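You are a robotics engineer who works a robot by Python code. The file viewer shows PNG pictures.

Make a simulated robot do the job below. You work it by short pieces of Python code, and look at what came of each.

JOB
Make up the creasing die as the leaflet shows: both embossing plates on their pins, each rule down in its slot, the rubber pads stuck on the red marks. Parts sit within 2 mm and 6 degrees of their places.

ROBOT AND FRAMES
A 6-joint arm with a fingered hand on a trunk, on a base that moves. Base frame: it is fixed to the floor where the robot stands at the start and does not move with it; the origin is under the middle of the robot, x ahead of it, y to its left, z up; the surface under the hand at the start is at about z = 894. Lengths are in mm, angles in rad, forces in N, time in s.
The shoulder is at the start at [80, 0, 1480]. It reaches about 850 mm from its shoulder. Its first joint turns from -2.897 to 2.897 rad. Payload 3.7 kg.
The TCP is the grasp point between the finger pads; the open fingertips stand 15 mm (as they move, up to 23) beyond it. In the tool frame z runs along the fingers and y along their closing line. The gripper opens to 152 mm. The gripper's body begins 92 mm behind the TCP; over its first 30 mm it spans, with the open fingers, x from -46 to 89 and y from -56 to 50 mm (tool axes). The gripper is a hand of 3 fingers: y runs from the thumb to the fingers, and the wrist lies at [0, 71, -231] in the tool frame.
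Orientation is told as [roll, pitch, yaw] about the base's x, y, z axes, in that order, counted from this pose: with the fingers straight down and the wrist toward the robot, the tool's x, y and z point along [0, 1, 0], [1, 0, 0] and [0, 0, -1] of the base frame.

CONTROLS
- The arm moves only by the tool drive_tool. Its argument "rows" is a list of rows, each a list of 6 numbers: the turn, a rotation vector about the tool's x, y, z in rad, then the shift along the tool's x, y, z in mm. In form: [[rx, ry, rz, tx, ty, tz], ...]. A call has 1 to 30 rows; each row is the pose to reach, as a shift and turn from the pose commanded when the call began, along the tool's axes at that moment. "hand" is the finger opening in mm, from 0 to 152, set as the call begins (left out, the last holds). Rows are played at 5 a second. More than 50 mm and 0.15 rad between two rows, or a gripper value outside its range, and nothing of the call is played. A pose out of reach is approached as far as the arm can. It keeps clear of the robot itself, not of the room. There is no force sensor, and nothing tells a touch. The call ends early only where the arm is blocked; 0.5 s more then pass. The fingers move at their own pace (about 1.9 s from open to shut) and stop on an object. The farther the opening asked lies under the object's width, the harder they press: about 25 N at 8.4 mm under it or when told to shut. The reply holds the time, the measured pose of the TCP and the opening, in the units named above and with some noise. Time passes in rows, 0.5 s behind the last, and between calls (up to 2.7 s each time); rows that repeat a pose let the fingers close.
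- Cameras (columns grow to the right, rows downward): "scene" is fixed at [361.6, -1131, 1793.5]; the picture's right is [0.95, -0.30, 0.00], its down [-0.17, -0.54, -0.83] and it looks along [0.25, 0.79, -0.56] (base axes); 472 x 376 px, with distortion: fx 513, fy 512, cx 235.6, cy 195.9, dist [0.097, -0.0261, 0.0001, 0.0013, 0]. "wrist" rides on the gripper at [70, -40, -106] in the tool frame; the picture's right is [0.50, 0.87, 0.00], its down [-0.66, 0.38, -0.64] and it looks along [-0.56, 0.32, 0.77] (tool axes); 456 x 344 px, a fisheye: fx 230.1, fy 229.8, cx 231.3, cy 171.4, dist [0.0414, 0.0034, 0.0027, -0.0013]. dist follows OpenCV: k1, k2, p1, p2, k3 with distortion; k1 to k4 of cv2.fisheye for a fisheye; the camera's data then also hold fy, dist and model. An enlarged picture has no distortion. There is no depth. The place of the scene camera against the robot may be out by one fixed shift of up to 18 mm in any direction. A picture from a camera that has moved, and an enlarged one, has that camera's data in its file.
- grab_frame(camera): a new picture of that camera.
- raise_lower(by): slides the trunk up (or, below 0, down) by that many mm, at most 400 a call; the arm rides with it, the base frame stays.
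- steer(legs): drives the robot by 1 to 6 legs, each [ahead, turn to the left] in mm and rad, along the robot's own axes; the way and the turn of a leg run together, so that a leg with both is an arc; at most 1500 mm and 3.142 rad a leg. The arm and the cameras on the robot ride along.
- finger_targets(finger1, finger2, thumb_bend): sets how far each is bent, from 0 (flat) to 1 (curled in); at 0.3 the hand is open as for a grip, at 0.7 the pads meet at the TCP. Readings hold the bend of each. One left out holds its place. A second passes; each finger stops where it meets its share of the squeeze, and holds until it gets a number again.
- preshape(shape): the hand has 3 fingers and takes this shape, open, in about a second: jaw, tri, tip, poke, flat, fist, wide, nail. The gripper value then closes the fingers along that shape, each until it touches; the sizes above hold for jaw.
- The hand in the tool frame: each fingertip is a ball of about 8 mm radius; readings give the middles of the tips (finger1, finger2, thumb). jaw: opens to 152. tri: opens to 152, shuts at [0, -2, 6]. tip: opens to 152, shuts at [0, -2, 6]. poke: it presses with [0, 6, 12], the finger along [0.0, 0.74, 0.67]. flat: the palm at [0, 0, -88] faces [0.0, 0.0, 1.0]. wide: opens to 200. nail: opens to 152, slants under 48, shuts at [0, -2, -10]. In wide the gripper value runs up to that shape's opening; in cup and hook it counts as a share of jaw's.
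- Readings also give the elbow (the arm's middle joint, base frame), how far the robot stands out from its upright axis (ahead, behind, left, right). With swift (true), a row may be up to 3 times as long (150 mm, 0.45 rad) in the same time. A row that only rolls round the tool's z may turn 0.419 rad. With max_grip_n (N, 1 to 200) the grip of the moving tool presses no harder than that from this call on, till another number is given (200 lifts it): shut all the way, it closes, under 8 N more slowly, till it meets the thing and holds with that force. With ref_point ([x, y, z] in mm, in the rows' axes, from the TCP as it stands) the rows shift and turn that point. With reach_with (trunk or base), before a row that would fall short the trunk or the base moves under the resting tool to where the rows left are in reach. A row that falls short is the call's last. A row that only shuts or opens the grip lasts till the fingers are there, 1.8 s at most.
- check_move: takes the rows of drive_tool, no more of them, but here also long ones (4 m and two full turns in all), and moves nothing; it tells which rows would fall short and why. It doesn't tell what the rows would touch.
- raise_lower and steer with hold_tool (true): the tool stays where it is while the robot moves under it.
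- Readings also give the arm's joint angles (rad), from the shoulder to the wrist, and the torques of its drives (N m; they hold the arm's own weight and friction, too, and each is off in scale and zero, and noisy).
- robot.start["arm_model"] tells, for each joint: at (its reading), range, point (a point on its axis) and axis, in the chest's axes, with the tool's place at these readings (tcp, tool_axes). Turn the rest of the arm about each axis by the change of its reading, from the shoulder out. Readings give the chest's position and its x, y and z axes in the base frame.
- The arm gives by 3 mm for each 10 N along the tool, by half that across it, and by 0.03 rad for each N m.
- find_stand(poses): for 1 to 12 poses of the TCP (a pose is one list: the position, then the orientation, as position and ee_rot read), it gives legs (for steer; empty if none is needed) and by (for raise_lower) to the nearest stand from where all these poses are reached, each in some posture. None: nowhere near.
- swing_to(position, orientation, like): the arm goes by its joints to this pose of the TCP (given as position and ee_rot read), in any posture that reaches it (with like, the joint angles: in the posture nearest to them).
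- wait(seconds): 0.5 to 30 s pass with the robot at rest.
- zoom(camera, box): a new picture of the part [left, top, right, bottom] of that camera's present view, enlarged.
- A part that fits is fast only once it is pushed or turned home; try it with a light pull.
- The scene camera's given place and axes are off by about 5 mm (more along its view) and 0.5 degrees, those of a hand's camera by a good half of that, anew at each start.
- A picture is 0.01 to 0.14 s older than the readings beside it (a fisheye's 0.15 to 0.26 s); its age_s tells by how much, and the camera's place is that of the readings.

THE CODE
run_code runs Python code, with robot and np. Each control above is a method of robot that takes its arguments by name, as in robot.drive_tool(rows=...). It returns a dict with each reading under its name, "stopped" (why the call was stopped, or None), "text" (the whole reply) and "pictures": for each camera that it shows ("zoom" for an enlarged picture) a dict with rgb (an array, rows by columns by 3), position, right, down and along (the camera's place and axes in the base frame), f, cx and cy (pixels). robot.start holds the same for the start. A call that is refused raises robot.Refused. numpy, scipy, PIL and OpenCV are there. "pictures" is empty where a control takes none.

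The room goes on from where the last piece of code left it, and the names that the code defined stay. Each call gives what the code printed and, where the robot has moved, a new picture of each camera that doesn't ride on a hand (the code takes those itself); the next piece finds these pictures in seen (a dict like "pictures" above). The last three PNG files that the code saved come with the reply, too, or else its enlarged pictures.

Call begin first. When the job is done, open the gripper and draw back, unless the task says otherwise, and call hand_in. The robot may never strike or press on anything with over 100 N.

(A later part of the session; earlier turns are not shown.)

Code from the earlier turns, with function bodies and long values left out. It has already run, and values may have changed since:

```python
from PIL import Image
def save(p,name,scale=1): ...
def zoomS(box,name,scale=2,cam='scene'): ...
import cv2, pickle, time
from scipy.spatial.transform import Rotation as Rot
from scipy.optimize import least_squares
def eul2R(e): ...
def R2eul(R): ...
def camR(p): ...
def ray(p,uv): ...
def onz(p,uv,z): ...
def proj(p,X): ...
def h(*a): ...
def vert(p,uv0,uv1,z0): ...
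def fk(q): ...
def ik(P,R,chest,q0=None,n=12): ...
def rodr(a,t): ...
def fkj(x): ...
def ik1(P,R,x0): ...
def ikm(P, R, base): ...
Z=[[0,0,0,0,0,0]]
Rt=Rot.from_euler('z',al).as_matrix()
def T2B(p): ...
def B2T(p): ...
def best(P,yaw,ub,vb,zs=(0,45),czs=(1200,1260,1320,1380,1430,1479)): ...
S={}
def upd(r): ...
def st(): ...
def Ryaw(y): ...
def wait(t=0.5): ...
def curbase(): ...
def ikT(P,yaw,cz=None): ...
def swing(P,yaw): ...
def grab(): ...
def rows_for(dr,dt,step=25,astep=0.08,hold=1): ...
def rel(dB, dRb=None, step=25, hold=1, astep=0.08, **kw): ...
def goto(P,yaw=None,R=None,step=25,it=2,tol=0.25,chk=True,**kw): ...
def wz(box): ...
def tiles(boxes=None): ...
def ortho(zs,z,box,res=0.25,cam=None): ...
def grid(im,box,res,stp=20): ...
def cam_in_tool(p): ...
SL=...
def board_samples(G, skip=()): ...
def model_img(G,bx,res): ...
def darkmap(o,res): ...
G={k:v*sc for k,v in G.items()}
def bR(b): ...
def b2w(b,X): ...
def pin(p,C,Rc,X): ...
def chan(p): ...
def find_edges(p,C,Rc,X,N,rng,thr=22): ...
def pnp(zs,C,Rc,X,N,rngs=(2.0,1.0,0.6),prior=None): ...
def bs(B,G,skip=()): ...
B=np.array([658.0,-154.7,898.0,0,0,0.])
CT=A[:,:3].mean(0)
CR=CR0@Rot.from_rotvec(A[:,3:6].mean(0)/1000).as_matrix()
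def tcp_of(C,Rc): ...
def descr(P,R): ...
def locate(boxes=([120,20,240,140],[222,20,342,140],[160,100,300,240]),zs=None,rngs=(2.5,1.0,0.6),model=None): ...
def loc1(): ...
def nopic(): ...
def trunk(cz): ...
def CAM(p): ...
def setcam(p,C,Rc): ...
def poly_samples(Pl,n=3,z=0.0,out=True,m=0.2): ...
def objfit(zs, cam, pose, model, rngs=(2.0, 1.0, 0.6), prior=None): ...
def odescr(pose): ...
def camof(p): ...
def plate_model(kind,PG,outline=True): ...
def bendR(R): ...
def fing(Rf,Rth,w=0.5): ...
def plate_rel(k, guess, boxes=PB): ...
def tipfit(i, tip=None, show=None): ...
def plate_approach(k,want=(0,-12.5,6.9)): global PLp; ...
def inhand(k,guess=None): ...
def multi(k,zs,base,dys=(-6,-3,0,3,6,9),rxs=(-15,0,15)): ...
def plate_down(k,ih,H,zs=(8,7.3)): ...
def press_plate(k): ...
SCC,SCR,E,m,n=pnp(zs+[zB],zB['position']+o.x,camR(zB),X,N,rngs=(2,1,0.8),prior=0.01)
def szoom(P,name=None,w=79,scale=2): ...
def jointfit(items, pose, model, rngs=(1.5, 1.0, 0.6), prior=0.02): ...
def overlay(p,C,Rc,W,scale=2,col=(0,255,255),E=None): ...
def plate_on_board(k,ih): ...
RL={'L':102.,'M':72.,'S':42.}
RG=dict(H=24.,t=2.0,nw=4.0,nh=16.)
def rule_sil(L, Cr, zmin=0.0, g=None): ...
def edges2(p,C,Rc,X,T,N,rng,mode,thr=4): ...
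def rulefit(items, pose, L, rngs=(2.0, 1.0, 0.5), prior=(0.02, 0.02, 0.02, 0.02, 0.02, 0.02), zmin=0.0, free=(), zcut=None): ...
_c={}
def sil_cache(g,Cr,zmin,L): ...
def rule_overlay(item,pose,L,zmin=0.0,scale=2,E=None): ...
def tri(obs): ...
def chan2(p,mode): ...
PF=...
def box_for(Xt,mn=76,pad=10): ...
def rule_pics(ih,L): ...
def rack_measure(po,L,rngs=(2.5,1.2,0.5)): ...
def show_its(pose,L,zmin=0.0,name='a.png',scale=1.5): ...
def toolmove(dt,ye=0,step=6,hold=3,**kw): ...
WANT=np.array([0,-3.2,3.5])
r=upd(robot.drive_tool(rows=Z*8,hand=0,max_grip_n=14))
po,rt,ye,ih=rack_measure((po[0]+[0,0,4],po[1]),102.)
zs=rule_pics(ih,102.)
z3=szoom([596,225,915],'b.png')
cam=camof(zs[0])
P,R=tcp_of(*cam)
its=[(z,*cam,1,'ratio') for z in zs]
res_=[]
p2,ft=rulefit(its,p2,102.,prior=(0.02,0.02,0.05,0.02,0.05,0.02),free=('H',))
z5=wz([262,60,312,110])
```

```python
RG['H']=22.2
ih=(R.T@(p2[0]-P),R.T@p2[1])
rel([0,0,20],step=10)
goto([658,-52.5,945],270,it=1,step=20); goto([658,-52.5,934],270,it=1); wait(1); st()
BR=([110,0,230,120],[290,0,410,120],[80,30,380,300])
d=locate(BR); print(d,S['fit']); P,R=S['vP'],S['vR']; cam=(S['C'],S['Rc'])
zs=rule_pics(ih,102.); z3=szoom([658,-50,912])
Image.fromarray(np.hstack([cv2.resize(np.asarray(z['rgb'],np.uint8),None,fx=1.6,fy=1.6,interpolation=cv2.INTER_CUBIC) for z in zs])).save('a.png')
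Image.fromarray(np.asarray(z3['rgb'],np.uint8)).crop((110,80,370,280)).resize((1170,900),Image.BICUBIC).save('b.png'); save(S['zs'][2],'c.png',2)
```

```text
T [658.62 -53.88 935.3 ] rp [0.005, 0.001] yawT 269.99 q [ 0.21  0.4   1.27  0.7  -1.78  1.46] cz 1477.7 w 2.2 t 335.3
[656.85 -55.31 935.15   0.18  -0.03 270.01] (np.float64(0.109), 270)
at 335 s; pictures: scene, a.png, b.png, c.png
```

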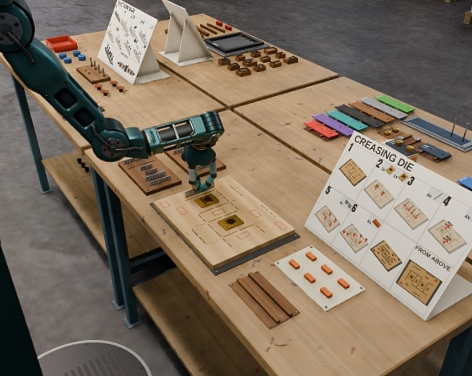

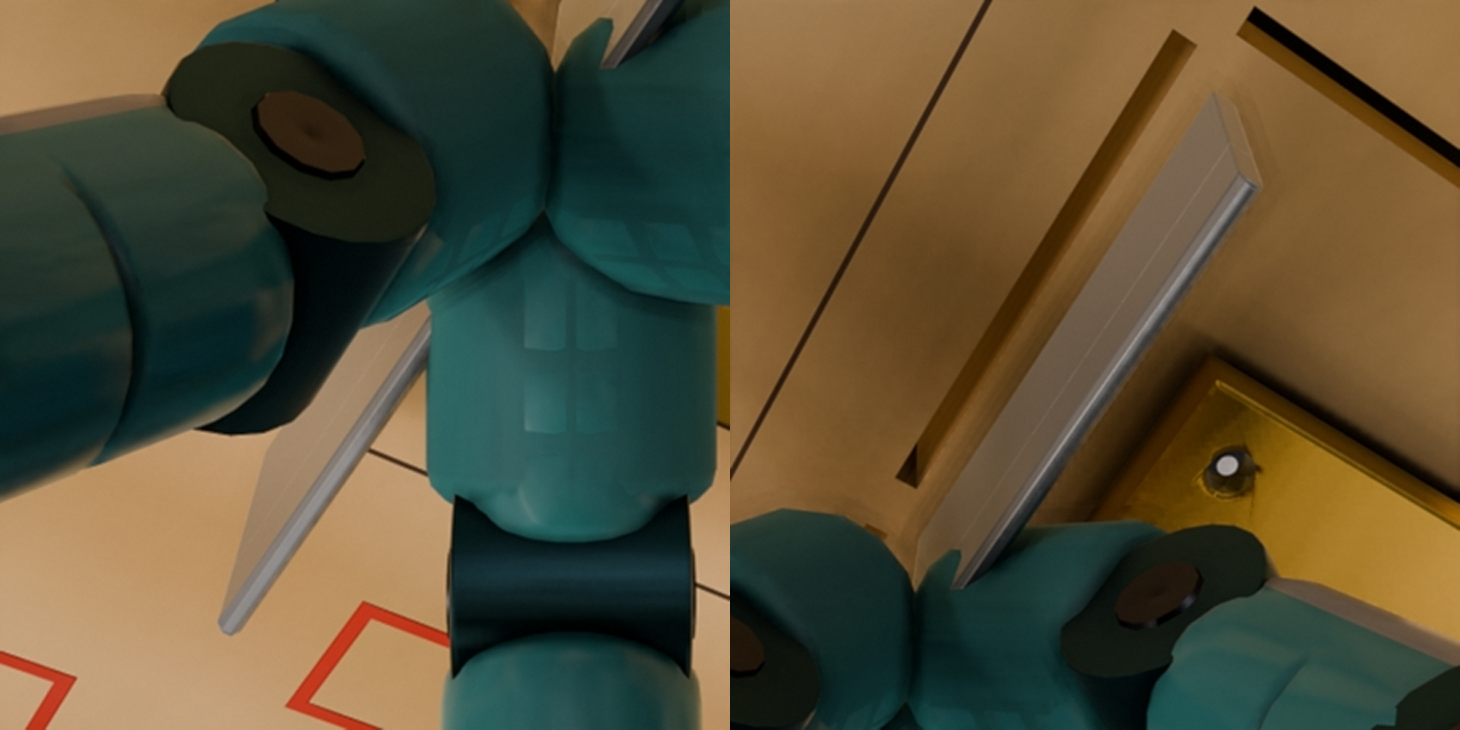

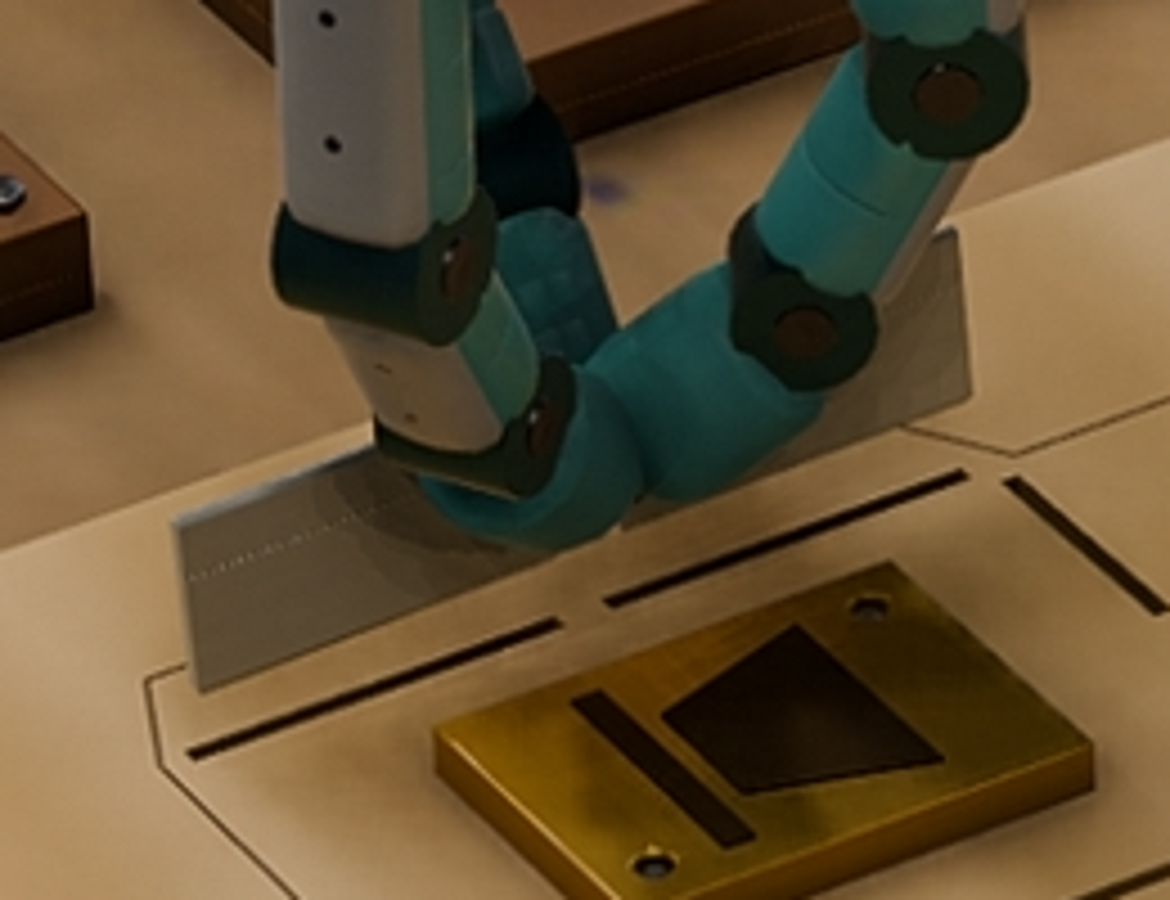

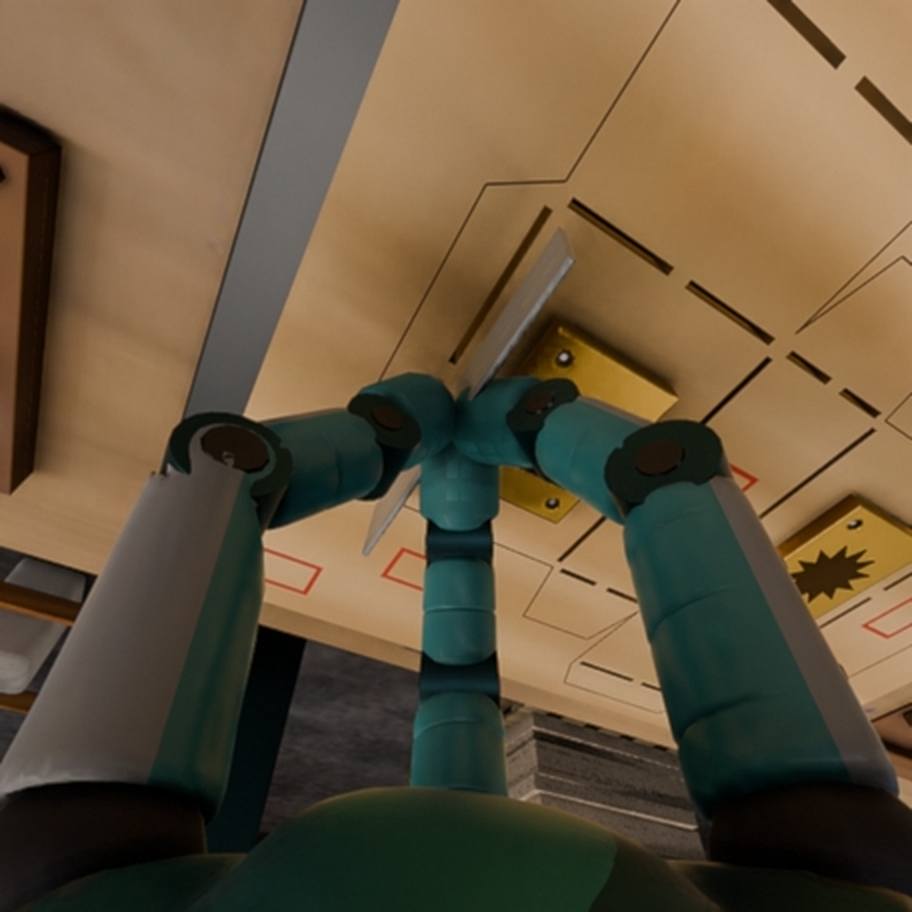

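```python
def rule_sil(L,Cr,zmin=0.0,g=None):
    g=RG if g is None else g; H=g['H']; r=g['t']/2; s=np.sign(Cr[1]); out=[]; near=np.linalg.norm(Cr)<500
    d=np.array([-Cr[1],H-r-Cr[2]]); d/=np.linalg.norm(d); n=np.array([-d[1],d[0]]); n*=np.sign(n[1])
    nx=int(round(L/30))*10
    for x in np.linspace(-L/2+2,L/2-2,max(nx,20)): out.append([x,r*n[0],H-r+r*n[1],1,0,0,0,n[0],n[1],0])
    if zmin<=0:
        for x in np.linspace(g['nw']+1.5,L/2-1.5,max(10,nx*2//3)):
            for e in (-1,1): out.append([e*x,s*r,0,1,0,0,0,s*0.7,-0.7,1])
    for e in (-1,1):
        vis=e*Cr[0]>L/2; y=-s*r if (vis and not near) else s*r
        for z in np.linspace(max(zmin,0)+1.5,H-3.0,12): out.append([e*L/2,y,z,0,0,1,e,0,0,2])
        if not vis and near:
            for y in (-0.2,0,0.2): out.append([e*L/2,y,H,0,1,0,e*0.7,0,0.7,4])
    o=np.array(out); return o[:,:3],o[:,3:6],o[:,6:9],o[:,9].astype(int)
_c.clear()
its=[(z,*cam,1,'chroma') for z in zs]+[(z3,SCC,SCR,3,'red')]; S['its']=its
p2,ft=rulefit(its,(P+R@ih[0],R@ih[1]),102.,rngs=(2,1.2,0.8,0.5),free=('H','L')); print(odescr(p2),ft,S['g'])
RG['H']=float(S['g']['H'])
show_its(p2,S['g']['L'],scale=1.2)
cov=np.linalg.inv(S['J'].T@S['J']); print(np.sqrt(np.diag(cov))*0.3)
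Image.fromarray(rule_overlay(its[2],p2,S['g']['L'],0,4,S['E'][2])).crop((500,400,1400,1100)).save('b.png')
```

```text
[658.14 -52.02 909.24  -3.47  -1.36  -0.06] (0.269, [22, 41, 59]) {'H': np.float64(22.475961935109794), 't': 2.0, 'nw': 4.0, 'nh': 16.0, 'L': np.float64(101.54409924730358)}
[0.02 0.01 0.02 0.03 0.02 0.01 0.04 0.04]
at 335 s; pictures: a.png, b.png
```

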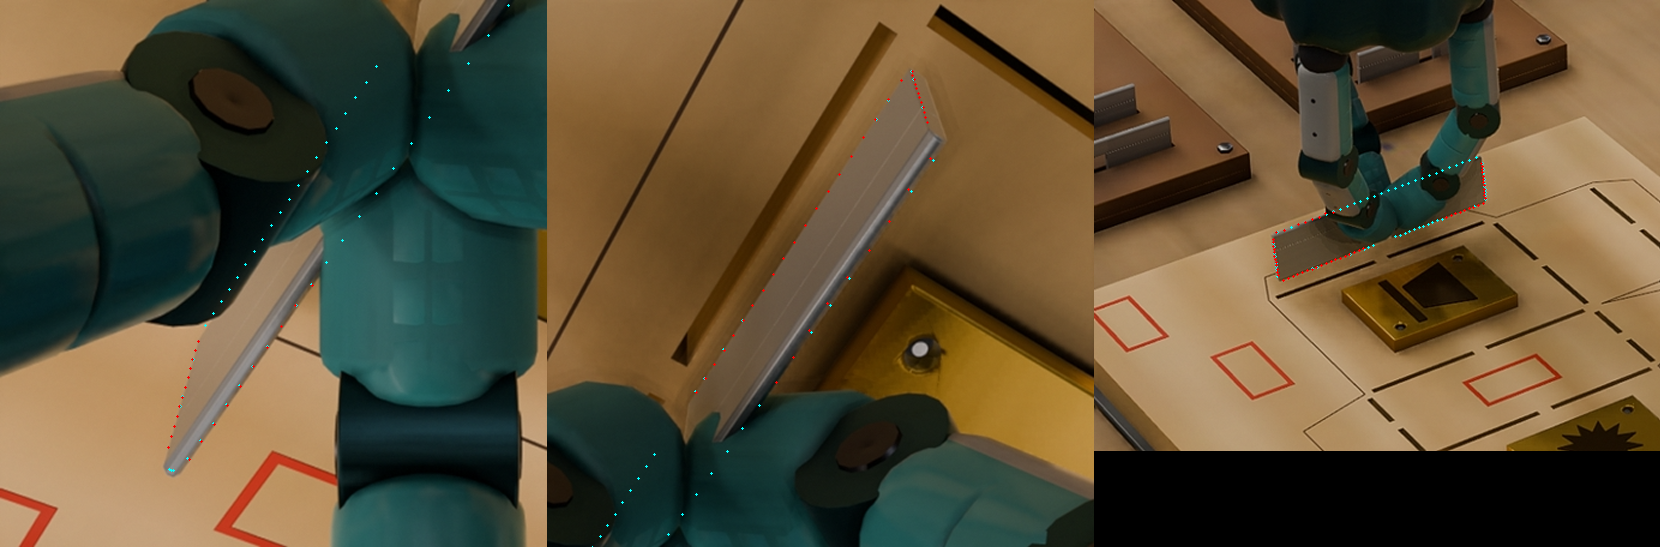

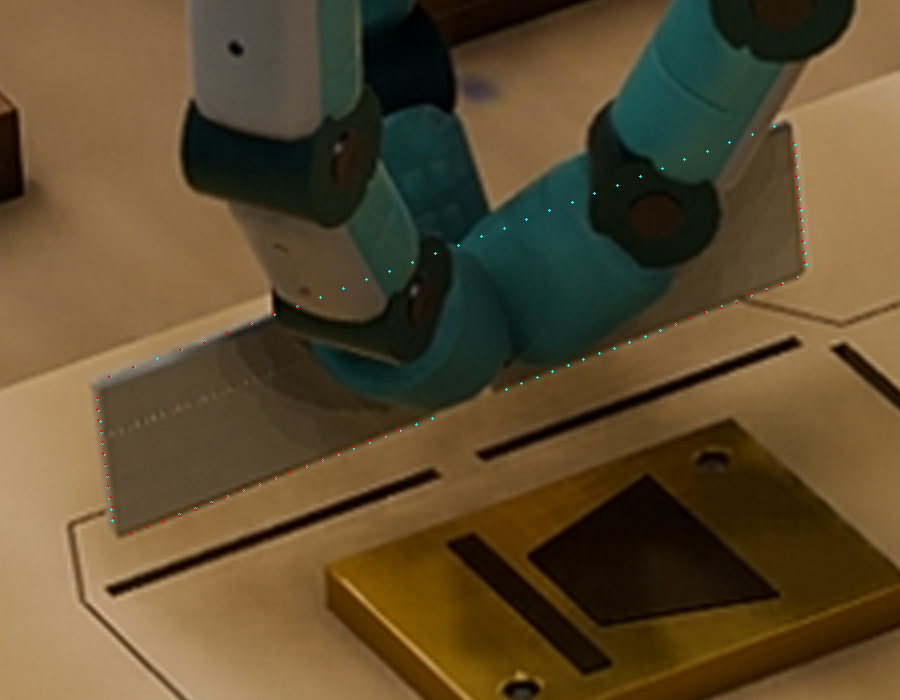

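```python
_old=rule_sil
def rule_sil(L,Cr,zmin=0.0,g=None):
    X,T,N,K=_old(L,Cr,zmin,g); X[K==2,1]=np.sign(Cr[1])*1.0; return X,T,N,K
_c.clear()
def rulefit2(items,pose,L,rngs=(1.5,0.9,0.5),prior=(0.03,)*6,free=()):
    # as rulefit, but leaves out what is in or just over the board
    t,Ro=pose; t0,Ro0=pose; g=dict(RG); g['L']=L; prior=np.array(prior)
    for rng in rngs:
        Cs=[Ro.T@(C-t) for p,C,Rc,w,m in items]; E=[]
        for (p,C,Rc,w,m),Cr in zip(items,Cs):
            X,T,N,K=rule_sil(g['L'],Cr,0.0,g); e=edges2(p,Cr,Ro.T@Rc,X,T,N,rng,m,thr=3); hz=(X@Ro.T+t)[:,2]-B[2]
            lim=np.where(K==1,3.5 if m=='red' else 0.6,2.0 if m=='red' else 1.0)
            i=e[:,0].astype(int); E.append(e[hz[i]>lim[i]])
        x0=np.r_[Ro0.T@(t-t0),Rot.from_matrix(Ro0.T@Ro).as_rotvec()*30]
        def f(x):
            R2=Ro@Rot.from_rotvec(x[3:6]/30).as_matrix(); t2=t+Ro@x[:3]; g2=dict(g); g2.update({k:g[k]+x[6+i] for i,k in enumerate(free)}); r=[]
            for (p,C,Rc,w,m),e,Cr in zip(items,E,Cs):
                if len(e):
                    X=sil_cache(g2,Cr,0.0,L)[e[:,0].astype(int)]; r.append(w*((pin(p,C,Rc,X@R2.T+t2)-e[:,1:3])*e[:,3:5]).sum(1))
            return np.concatenate(r+[(x[:6]+x0)*prior,x[6:]*0.05])
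        o=least_squares(f,np.zeros(6+len(free)),loss='cauchy',f_scale=max(0.5,rng))
        t=t+Ro@o.x[:3]; Ro=Ro@Rot.from_rotvec(o.x[3:6]/30).as_matrix(); g.update({k:g[k]+o.x[6+i] for i,k in enumerate(free)})
    S['E']=E; S['g']=g; S['J']=o.jac
    return (t,Ro),(round(float(np.median(np.abs(o.fun))),2),[len(e) for e in E])
J={}
def slot_frame(k):
    # origin at the slot's middle on the board; x along the slot as the held rule's x runs
    d=SL[k][2]; return T2B([B[0]+G[k+'u'],B[1]+G[k+'v'],B[2]]), Rt@Rot.from_euler('z',J.get('ang',0) if d==0 else J.get('ang',-90),degrees=True).as_matrix()
def meas(free=(),quiet=False,rngs=(1.5,0.9,0.5)):
    k=J['slot']; L=RL[SL[k][3]]; d=locate(BR); P,R=S['vP'],S['vR']; cam=(S['C'],S['Rc']); ih=J['ih']; g=(P+R@ih[0],R@ih[1])
    zs=rule_pics(ih,L); z3=szoom(B2T(g[0])+[0,0,8])
    S['its']=[(z,*cam,1,'chroma') for z in zs]+[(z3,SCC,SCR,2.5,'red')]
    po,ft=rulefit2(S['its'],g,L,rngs=rngs,free=free); J['po']=po; J['ih']=(R.T@(po[0]-P),R.T@po[1])
    o,Rs=slot_frame(k); ends=np.array([Rs.T@(po[0]+po[1]@[e*L/2,0,0]-o)-[e*L/2,0,0] for e in (-1,1)])
    ang=np.degrees(Rot.from_matrix(Rs.T@po[1]).as_euler('xyz')); J['ends']=ends; J['a']=ang; J['tcp']=Rs.T@(P-o); J['d']=d
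    if not quiet: print('A',ends[0],'B',ends[1],'rpy',ang,'tcp',J['tcp'],'ih',J['ih'][0],ft,'%.2f/%d'%S['fit'])
    return ends,ang
def smove(d,rot=(0,0,0),about=None,step=2,hold=3,**kw):
    # shift and turn (degrees) in the slot's axes; the turn is about the point `about` of the rule
    o,Rs=slot_frame(J['slot']); w=Rs@np.radians(rot); dd=Rs@np.array(d,float)
    if about is not None:
        arm=J['po'][0]+J['po'][1]@np.array(about,float)-S['vP']; dd=dd+arm-Rot.from_rotvec(w).apply(arm)
    return rel(B2T(dd),B2T(w),step=step,hold=hold,astep=0.02,**kw)
def pics(L=None):
    L=RL[SL[J['slot']][3]]; n=len(S['its'])
    ims=[rule_overlay(it,J['po'],L,0.0,1.5,E) for it,E in zip(S['its'][:-1],S['E'])]
    Image.fromarray(np.hstack(ims)).save('a.png')
    im=rule_overlay(S['its'][-1],J['po'],L,0,4,S['E'][-1]); Image.fromarray(im).crop((440,440,1440,1100)).save('b.png')
J.update(slot='L1',ih=(R.T@(p2[0]-P),R.T@p2[1]),ang=0)
meas(free=('H','L')); print(S['g'])
ends,ang=meas()
smove([1.0-ends[0,0],-ends[0,1],5-ends[0,2]],[-1.5-ang[0],-3-ang[1],-ang[2]],about=[-51,0,0]); ends,ang=meas(free=('H','L')); print(S['g'])
pics()
```

```text
A [-0.31 -2.46 10.14] B [-0.35 -2.27 12.4 ] rpy [-3.51 -1.26  0.11] tcp [-1.15 -5.61 37.15] ih [ 0.74 -3.27 25.88] (0.2, [25, 41, 59]) 0.11/270
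{'H': np.float64(22.423749273728866), 't': 2.0, 'nw': 4.0, 'nh': 16.0, 'L': np.float64(102.50813542165143)}
A [-0.35 -2.4  10.18] B [-0.38 -2.31 12.35] rpy [-3.48 -1.21  0.05] tcp [-1.15 -5.61 37.15] ih [ 0.71 -3.27 25.89] (0.26, [25, 41, 59]) 0.10/270
A [1.53 1.62 4.14] B [1.4  0.89 9.05] rpy [-1.86 -2.75 -0.41] tcp [-0.22 -2.89 32.36] ih [ 0.81 -3.22 25.94] (0.16, [25, 38, 35]) 0.10/243
{'H': np.float64(22.36627840882107), 't': 2.0, 'nw': 4.0, 'nh': 16.0, 'L': np.float64(102.53834014483967)}
at 337 s; pictures: scene, a.png, b.png
```

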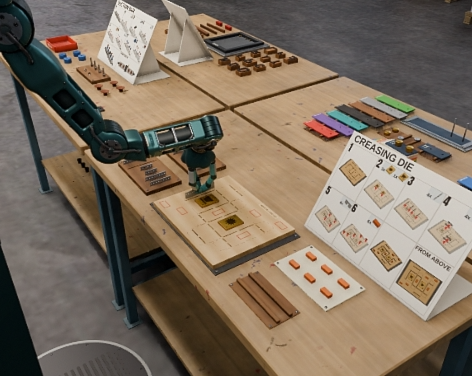

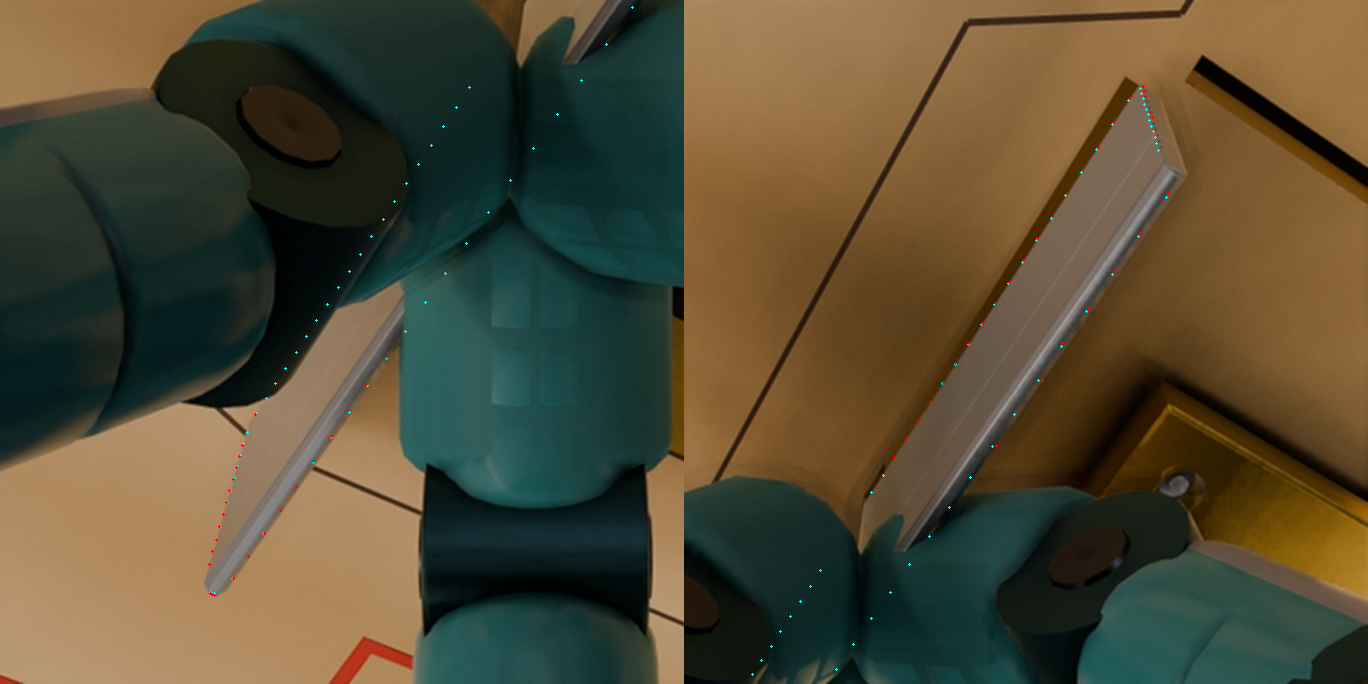

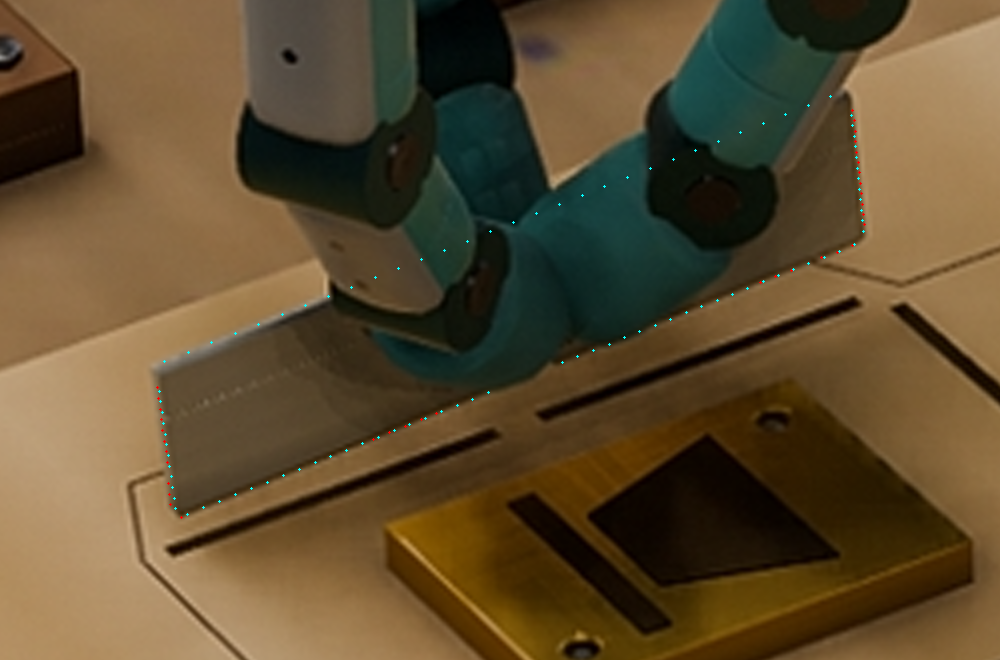

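```python
RG['H']=22.35
def align(e=0,along=1.0,hz=1.6,tol=0.35,n=8,pitch=None,roll=None):
    sg=1 if e==0 else -1; L=RL[SL[J['slot']][3]]
    for i in range(n):
        ends,ang=J['ends'],J['a']; c=ends[e]; d=np.array([sg*along-c[0],-c[1],hz-c[2]])
        rot=[0 if roll is None or abs(roll-ang[0])<0.7 else roll-ang[0],0 if pitch is None or abs(pitch-ang[1])<0.7 else pitch-ang[1],0 if abs(ang[2])<0.33 else -ang[2]]
        if abs(d[0])<0.65 and abs(d[1])<tol and abs(d[2])<1.0 and not any(rot): return True
        if abs(d[0])<0.4: d[0]=0
        if abs(d[2])<0.7: d[2]=0
        gain=1.0 if np.abs(d).max()>2 else 0.75
        smove(d*gain,rot,about=[-sg*L/2,0,0],hold=4); meas()
    return False
print(align())
```

```text
A [ 0.66 -0.14  3.11] B [ 0.54 -0.18  7.68] rpy [-2.04 -2.55 -0.03] tcp [-1.22 -4.38 30.88] ih [ 1.   -3.29 25.66] (0.18, [25, 40, 28]) 0.11/245
A [ 0.86 -0.19  2.04] B [ 0.73 -0.24  6.58] rpy [-2.04 -2.53 -0.03] tcp [-1.02 -4.42 29.81] ih [ 0.98 -3.28 25.68] (0.35, [25, 40, 32]) 0.10/238
True
at 339 s; pictures: scene, 851_zoom.png, 852_zoom.png, 853_zoom.png
```

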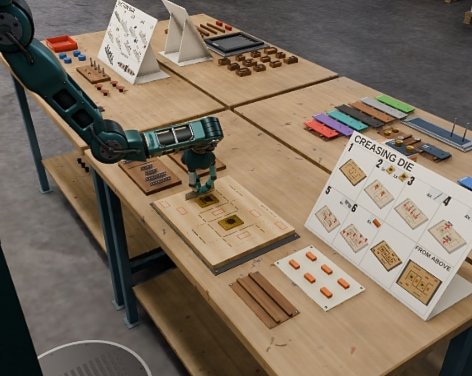

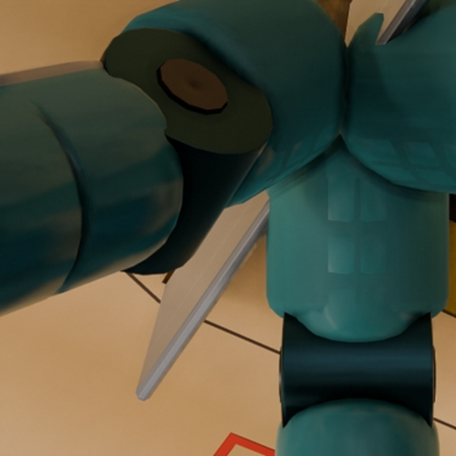

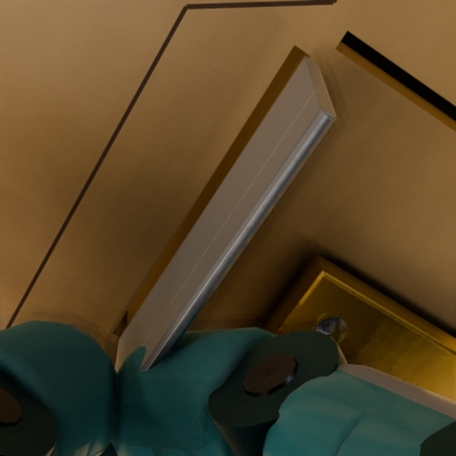

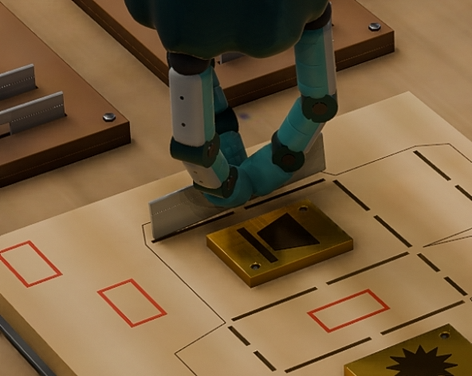

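```python
for dz in (-1.5,-1.2,-1.0):
    smove([0,0,dz],step=1); meas()
pics()
```

```text
A [ 1.03 -0.27 -0.07] B [ 0.86 -0.22  5.14] rpy [-1.93 -2.91  0.03] tcp [-0.96 -4.43 28.33] ih [ 1.05 -3.24 25.97] (0.3, [23, 40, 33]) 0.09/235
A [ 0.85 -0.31 -1.66] B [ 0.72 -0.53  2.47] rpy [-1.87 -2.31 -0.12] tcp [-0.89 -4.46 26.78] ih [ 0.81 -3.08 26.54] (0.25, [22, 37, 23]) 0.10/226
A [ 0.29 -0.76 -2.56] B [ 0.21 -1.42  0.09] rpy [-3.32 -1.47 -0.37] tcp [-0.89 -4.5  25.46] ih [ 0.27 -2.44 26.82] (0.28, [23, 21, 20]) 0.10/222
at 342 s; pictures: scene, a.png, b.png
```

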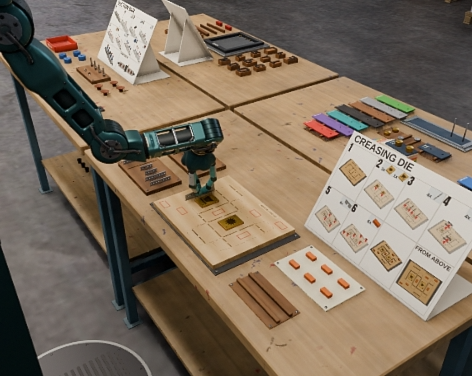

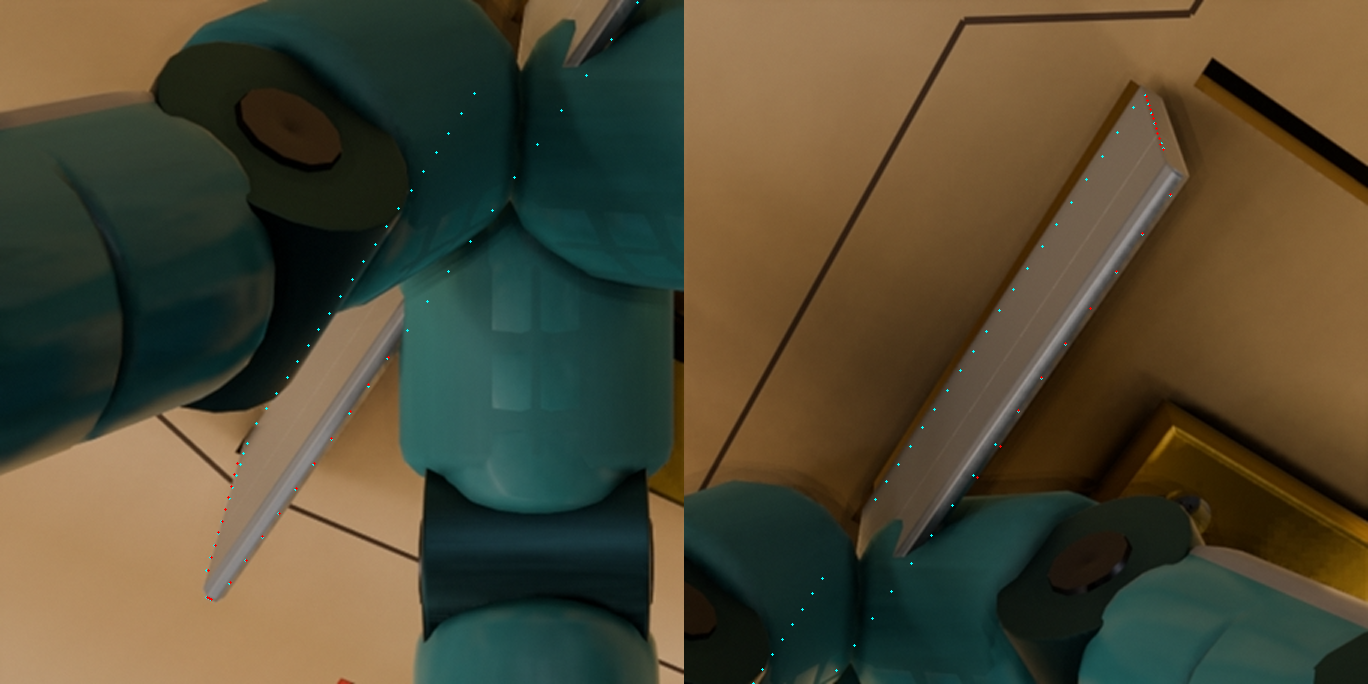

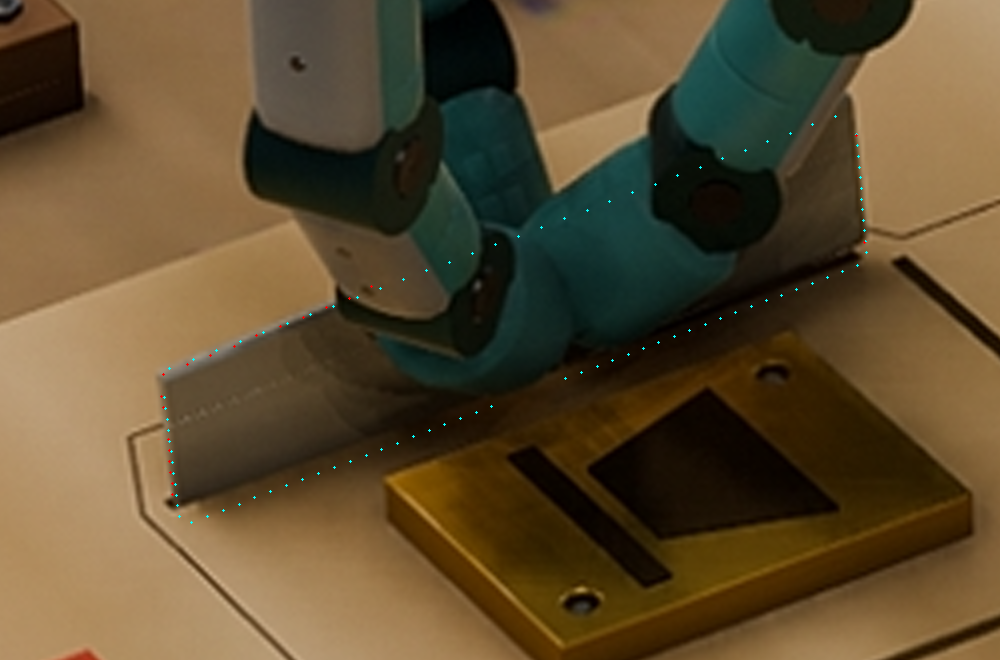

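```python
def rule_sil(L,Cr,zmin=0.0,g=None):
    g=RG if g is None else g; H=g['H']; r=g['t']/2; s=np.sign(Cr[1]); out=[]; near=np.linalg.norm(Cr)<500
    d=np.array([-Cr[1],H-r-Cr[2]]); d/=np.linalg.norm(d); n=np.array([-d[1],d[0]]); n*=np.sign(n[1])
    nx=max(20,int(round(L/30))*10)
    for x in np.r_[np.linspace(-L/2+4,L/2-4,nx),[e*(L/2-a) for e in (-1,1) for a in (1.1,1.6,2.1,2.6,3.2)]]: out.append([x,r*n[0],H-r+r*n[1],1,0,0,0,n[0],n[1],0])
    if zmin<=0:
        for x in np.linspace(g['nw']+1.5,L/2-1.5,nx*2//3):
            for e in (-1,1): out.append([e*x,s*r,0,1,0,0,0,s*0.7,-0.7,1])
    for e in (-1,1):
        vis=e*Cr[0]>L/2
        for z in np.linspace(max(zmin,0)+1.5,H-3.0,12): out.append([e*L/2,s*r,z,0,0,1,e,0,0,2])
        if not vis and near:
            for y in (-0.2,0,0.2): out.append([e*L/2,y,H,0,1,0,e*0.7,0,0.7,4])
    o=np.array(out); return o[:,:3],o[:,3:6],o[:,6:9],o[:,9].astype(int)
_c.clear()
def finger_pts(P,R):
    pts=[]
    for tp in S['r']['fingertips']:
        rr=np.hypot(tp[0],tp[1])+3; 
        pts.append(rr)
    out=[]
    for rr,a in zip(pts,np.radians([30,150,270])):
        ch=np.array([[rr,6],[rr+12,-9],[48+0.3*(rr-11),-38],[50,-100]]); e=np.array([np.cos(a),np.sin(a)])
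        for i in range(3):
            for t in np.linspace(0,1,(5,9,12)[i]):
                q=ch[i]*(1-t)+ch[i+1]*t; out.append([*(q[0]*e),q[1],(10.5,11,12)[i]])
    out=np.array(out); return out[:,:3]@R.T+P,out[:,3]
def hidden(W,C,P,R,m=0.5):
    F,r=finger_pts(P,R); D=W-C; D/=np.linalg.norm(D,axis=1,keepdims=True); V=F-C
    return (np.linalg.norm(np.cross(D[:,None,:],V[None]),axis=2)<r+m).any(1)
def rulefit2(items,pose,L,rngs=(1.5,0.9,0.5),prior=(0.3,0.3,1.0,0.3,0.5,0.3),free=()):
    t,Ro=pose; t0,Ro0=pose; g=dict(RG); g['L']=L; prior=np.array(prior)
    for rng in rngs:
        Cs=[Ro.T@(C-t) for p,C,Rc,w,m in items]; E=[]
        for (p,C,Rc,w,m),Cr in zip(items,Cs):
            X,T,N,K=rule_sil(g['L'],Cr,0.0,g); e=edges2(p,Cr,Ro.T@Rc,X,T,N,rng,m,thr=2 if m=='red' else 3); W=X@Ro.T+t; hz=W[:,2]-B[2]
            ok=hz>np.where(K==1,3.0 if m=='red' else -0.3,2.0 if m=='red' else 0.5)
            if m=='red': ok&=~hidden(W,C,S['vP'],S['vR'])
            E.append(e[ok[e[:,0].astype(int)]])
        x0=np.r_[Ro0.T@(t-t0),Rot.from_matrix(Ro0.T@Ro).as_rotvec()*30]
        def f(x):
            R2=Ro@Rot.from_rotvec(x[3:6]/30).as_matrix(); t2=t+Ro@x[:3]; g2=dict(g); g2.update({k:g[k]+x[6+i] for i,k in enumerate(free)}); r=[]
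            for (p,C,Rc,w,m),e,Cr in zip(items,E,Cs):
                if len(e):
                    X=sil_cache(g2,Cr,0.0,L)[e[:,0].astype(int)]; r.append(w*((pin(p,C,Rc,X@R2.T+t2)-e[:,1:3])*e[:,3:5]).sum(1))
            return np.concatenate(r+[(x[:6]+x0)*prior,x[6:]*0.05])
        o=least_squares(f,np.zeros(6+len(free)),loss='cauchy',f_scale=max(0.6,rng))
        t=t+Ro@o.x[:3]; Ro=Ro@Rot.from_rotvec(o.x[3:6]/30).as_matrix(); g.update({k:g[k]+o.x[6+i] for i,k in enumerate(free)})
    S['E']=E; S['g']=g; S['J']=o.jac
    return (t,Ro),(round(float(np.median(np.abs(o.fun))),2),[len(e) for e in E])
o_,Rs=slot_frame('L1'); J['ih']=(np.array([1.0,-3.26,25.8]),S['vR'].T@Rs@Rot.from_euler('xyz',[-2,-2.7,0],degrees=True).as_matrix())
meas(); meas(); pics()
```

```text
A [ 0.83 -0.37 -3.1 ] B [ 0.72 -0.57  1.06] rpy [-1.84 -2.34 -0.11] tcp [-0.89 -4.5  25.46] ih [ 0.8  -3.07 26.65] (0.17, [23, 39, 32]) 0.10/222
A [ 0.82 -0.36 -3.08] B [ 0.7  -0.59  0.97] rpy [-1.83 -2.28 -0.13] tcp [-0.89 -4.5  25.46] ih [ 0.78 -3.06 26.68] (0.13, [23, 38, 32]) 0.10/222
at 342 s; pictures: a.png, b.png
```

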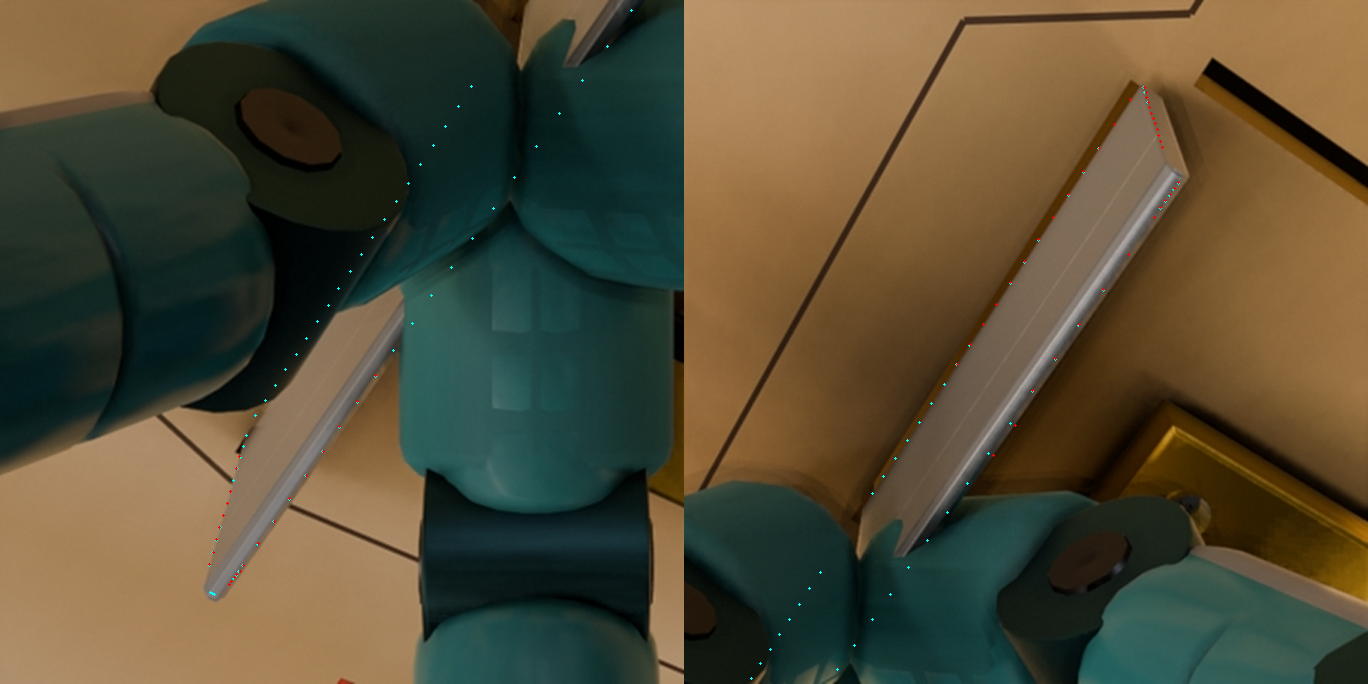

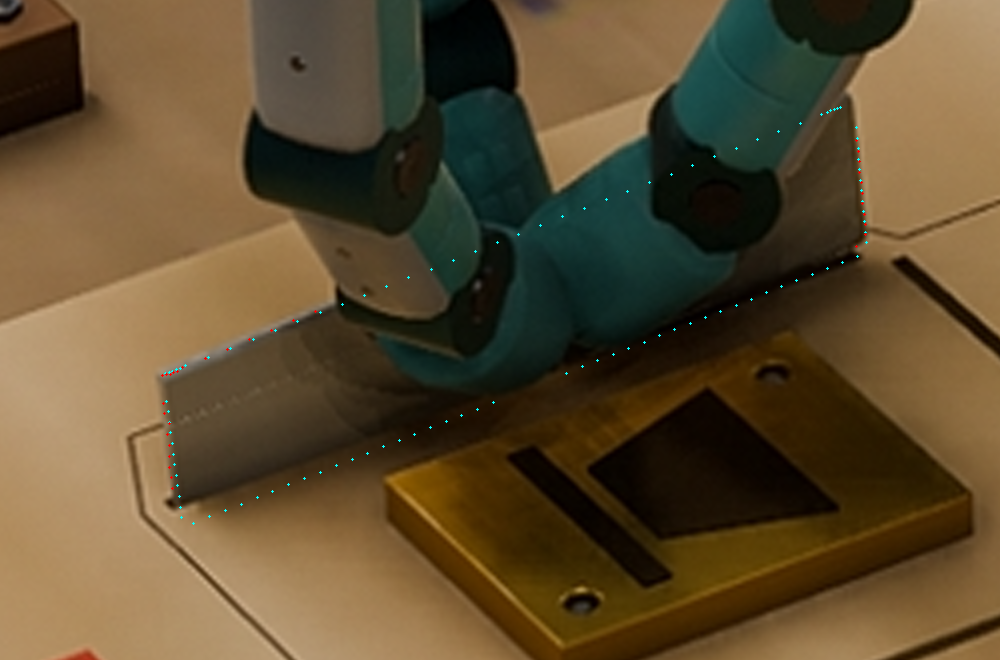

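```python
def rulefit2(items,pose,L,rngs=(1.5,0.9,0.5),prior=(0.3,0.3,1.0,0.3,0.5,0.3),free=()):
    t,Ro=pose; t0,Ro0=pose; g=dict(RG); g['L']=L; prior=np.array(prior)
    for rng in rngs:
        Cs=[Ro.T@(C-t) for p,C,Rc,w,m in items]; E=[]
        for (p,C,Rc,w,m),Cr in zip(items,Cs):
            X,T,N,K=rule_sil(g['L'],Cr,0.0,g); e=edges2(p,Cr,Ro.T@Rc,X,T,N,rng,m,thr=2.5 if m=='red' else 3); W=X@Ro.T+t; hz=W[:,2]-B[2]
            ok=hz>np.where(K==1,3.0 if m=='red' else -0.3,2.0 if m=='red' else 0.5)
            if m=='red':
                ok&=~hidden(W,C,S['vP'],S['vR']); e2=edges2(p,Cr,Ro.T@Rc,X,T,N,rng,'chroma',thr=3)
                e=np.vstack([e[K[e[:,0].astype(int)]!=0],e2[K[e2[:,0].astype(int)]==0]])
            E.append(e[ok[e[:,0].astype(int)]])
        x0=np.r_[Ro0.T@(t-t0),Rot.from_matrix(Ro0.T@Ro).as_rotvec()*30]
        def f(x):
            R2=Ro@Rot.from_rotvec(x[3:6]/30).as_matrix(); t2=t+Ro@x[:3]; g2=dict(g); g2.update({k:g[k]+x[6+i] for i,k in enumerate(free)}); r=[]
            for (p,C,Rc,w,m),e,Cr in zip(items,E,Cs):
                if len(e):
                    X=sil_cache(g2,Cr,0.0,L)[e[:,0].astype(int)]; r.append(w*((pin(p,C,Rc,X@R2.T+t2)-e[:,1:3])*e[:,3:5]).sum(1))
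            return np.concatenate(r+[(x[:6]+x0)*prior,x[6:]*0.05])
        o=least_squares(f,np.zeros(6+len(free)),loss='cauchy',f_scale=max(0.6,rng))
        t=t+Ro@o.x[:3]; Ro=Ro@Rot.from_rotvec(o.x[3:6]/30).as_matrix(); g.update({k:g[k]+o.x[6+i] for i,k in enumerate(free)})
    S['E']=E; S['g']=g; S['J']=o.jac
    return (t,Ro),(round(float(np.median(np.abs(o.fun))),2),[len(e) for e in E])
J['ih']=(np.array([1.0,-3.26,25.8]),S['vR'].T@Rs@Rot.from_euler('xyz',[-2,-2.7,0],degrees=True).as_matrix())
meas(); meas(free=('H',)); print(S['g']); pics()
```

```text
A [ 0.99 -0.26 -2.29] B [ 0.88 -0.31  2.15] rpy [-2.05 -2.49 -0.03] tcp [-0.89 -4.5  25.46] ih [ 0.99 -3.29 25.71] (0.15, [27, 45, 33]) 0.10/221
A [ 0.96 -0.36 -2.82] B [ 0.83 -0.47  1.51] rpy [-2.31 -2.43 -0.06] tcp [-0.89 -4.5  25.46] ih [ 0.93 -3.14 26.29] (0.15, [26, 40, 32]) 0.10/222
{'H': np.float64(22.873746095130304), 't': 2.0, 'nw': 4.0, 'nh': 16.0, 'L': 102.0}
at 342 s; pictures: a.png, b.png
```

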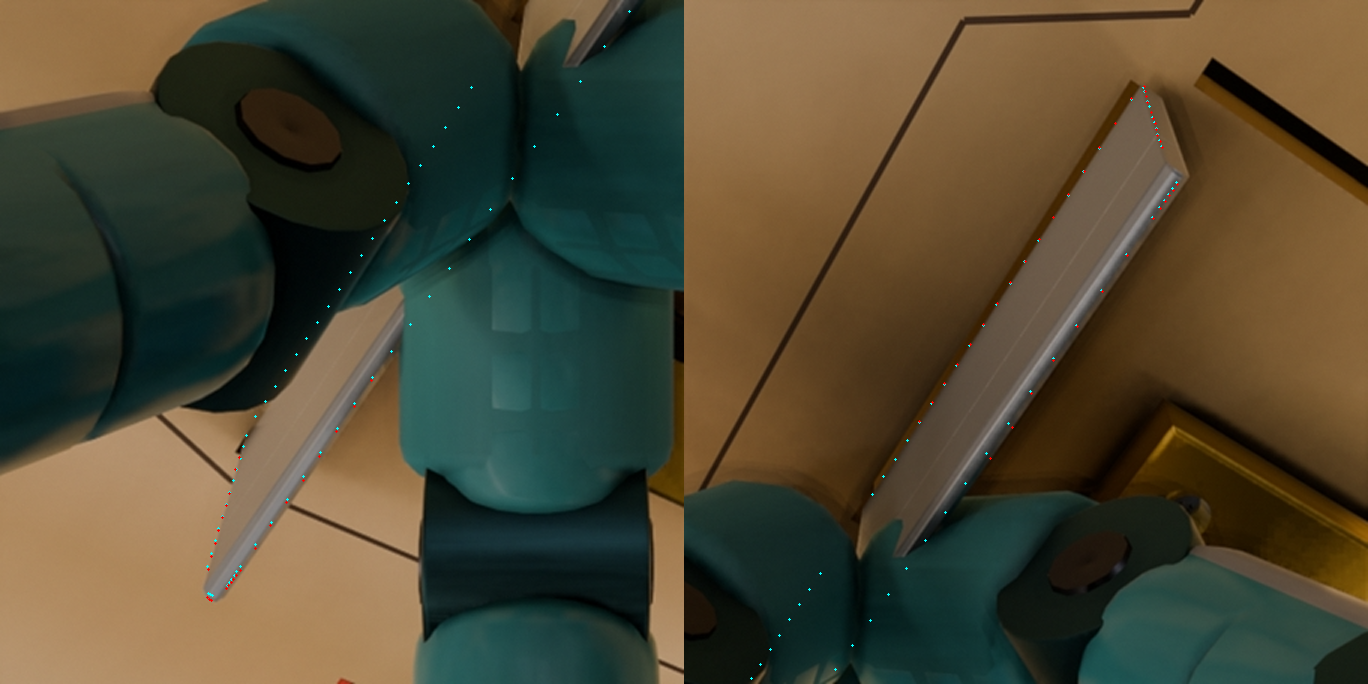

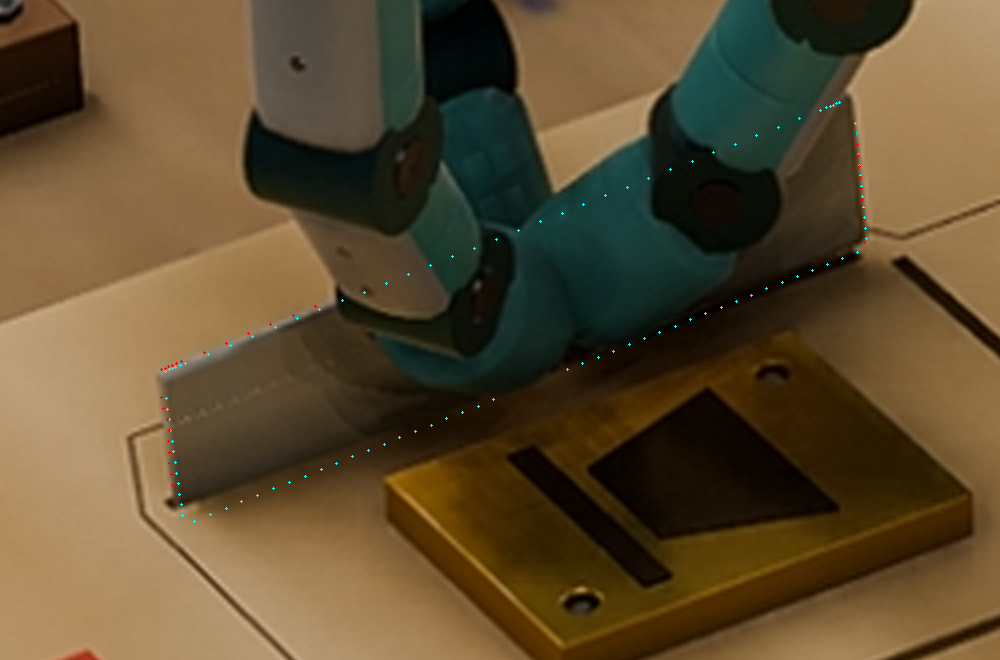

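```python
meas(quiet=True)
for i in range(4):
    if J['ends'][1,0]<0.2: break
    smove([-min(0.9,J['ends'][1,0]+0.2),0.15,0],hold=4); meas()
for dz in (-1.5,-1.5):
    smove([0,0,dz],step=1); meas()
pics()
```

```text
A [ 0.29 -0.   -2.39] B [0.15 0.02 1.65] rpy [-2.24 -2.27  0.01] tcp [-1.5  -4.03 25.48] ih [ 0.87 -3.1  26.02] (0.3, [28, 42, 33]) 0.10/219
A [-0.19 -0.03 -3.46] B [-0.33 -0.01  0.58] rpy [-2.36 -2.27  0.01] tcp [-1.97 -4.05 24.43] ih [ 0.86 -3.1  26.03] (0.31, [27, 31, 32]) 0.10/214
A [-0.23 -0.15 -4.55] B [-0.38 -0.16 -0.47] rpy [-2.57 -2.29  0.  ] tcp [-2.01 -4.13 23.25] ih [ 0.87 -3.03 25.93] (0.19, [25, 19, 19]) 0.10/212
at 346 s; pictures: scene, a.png, b.png
```

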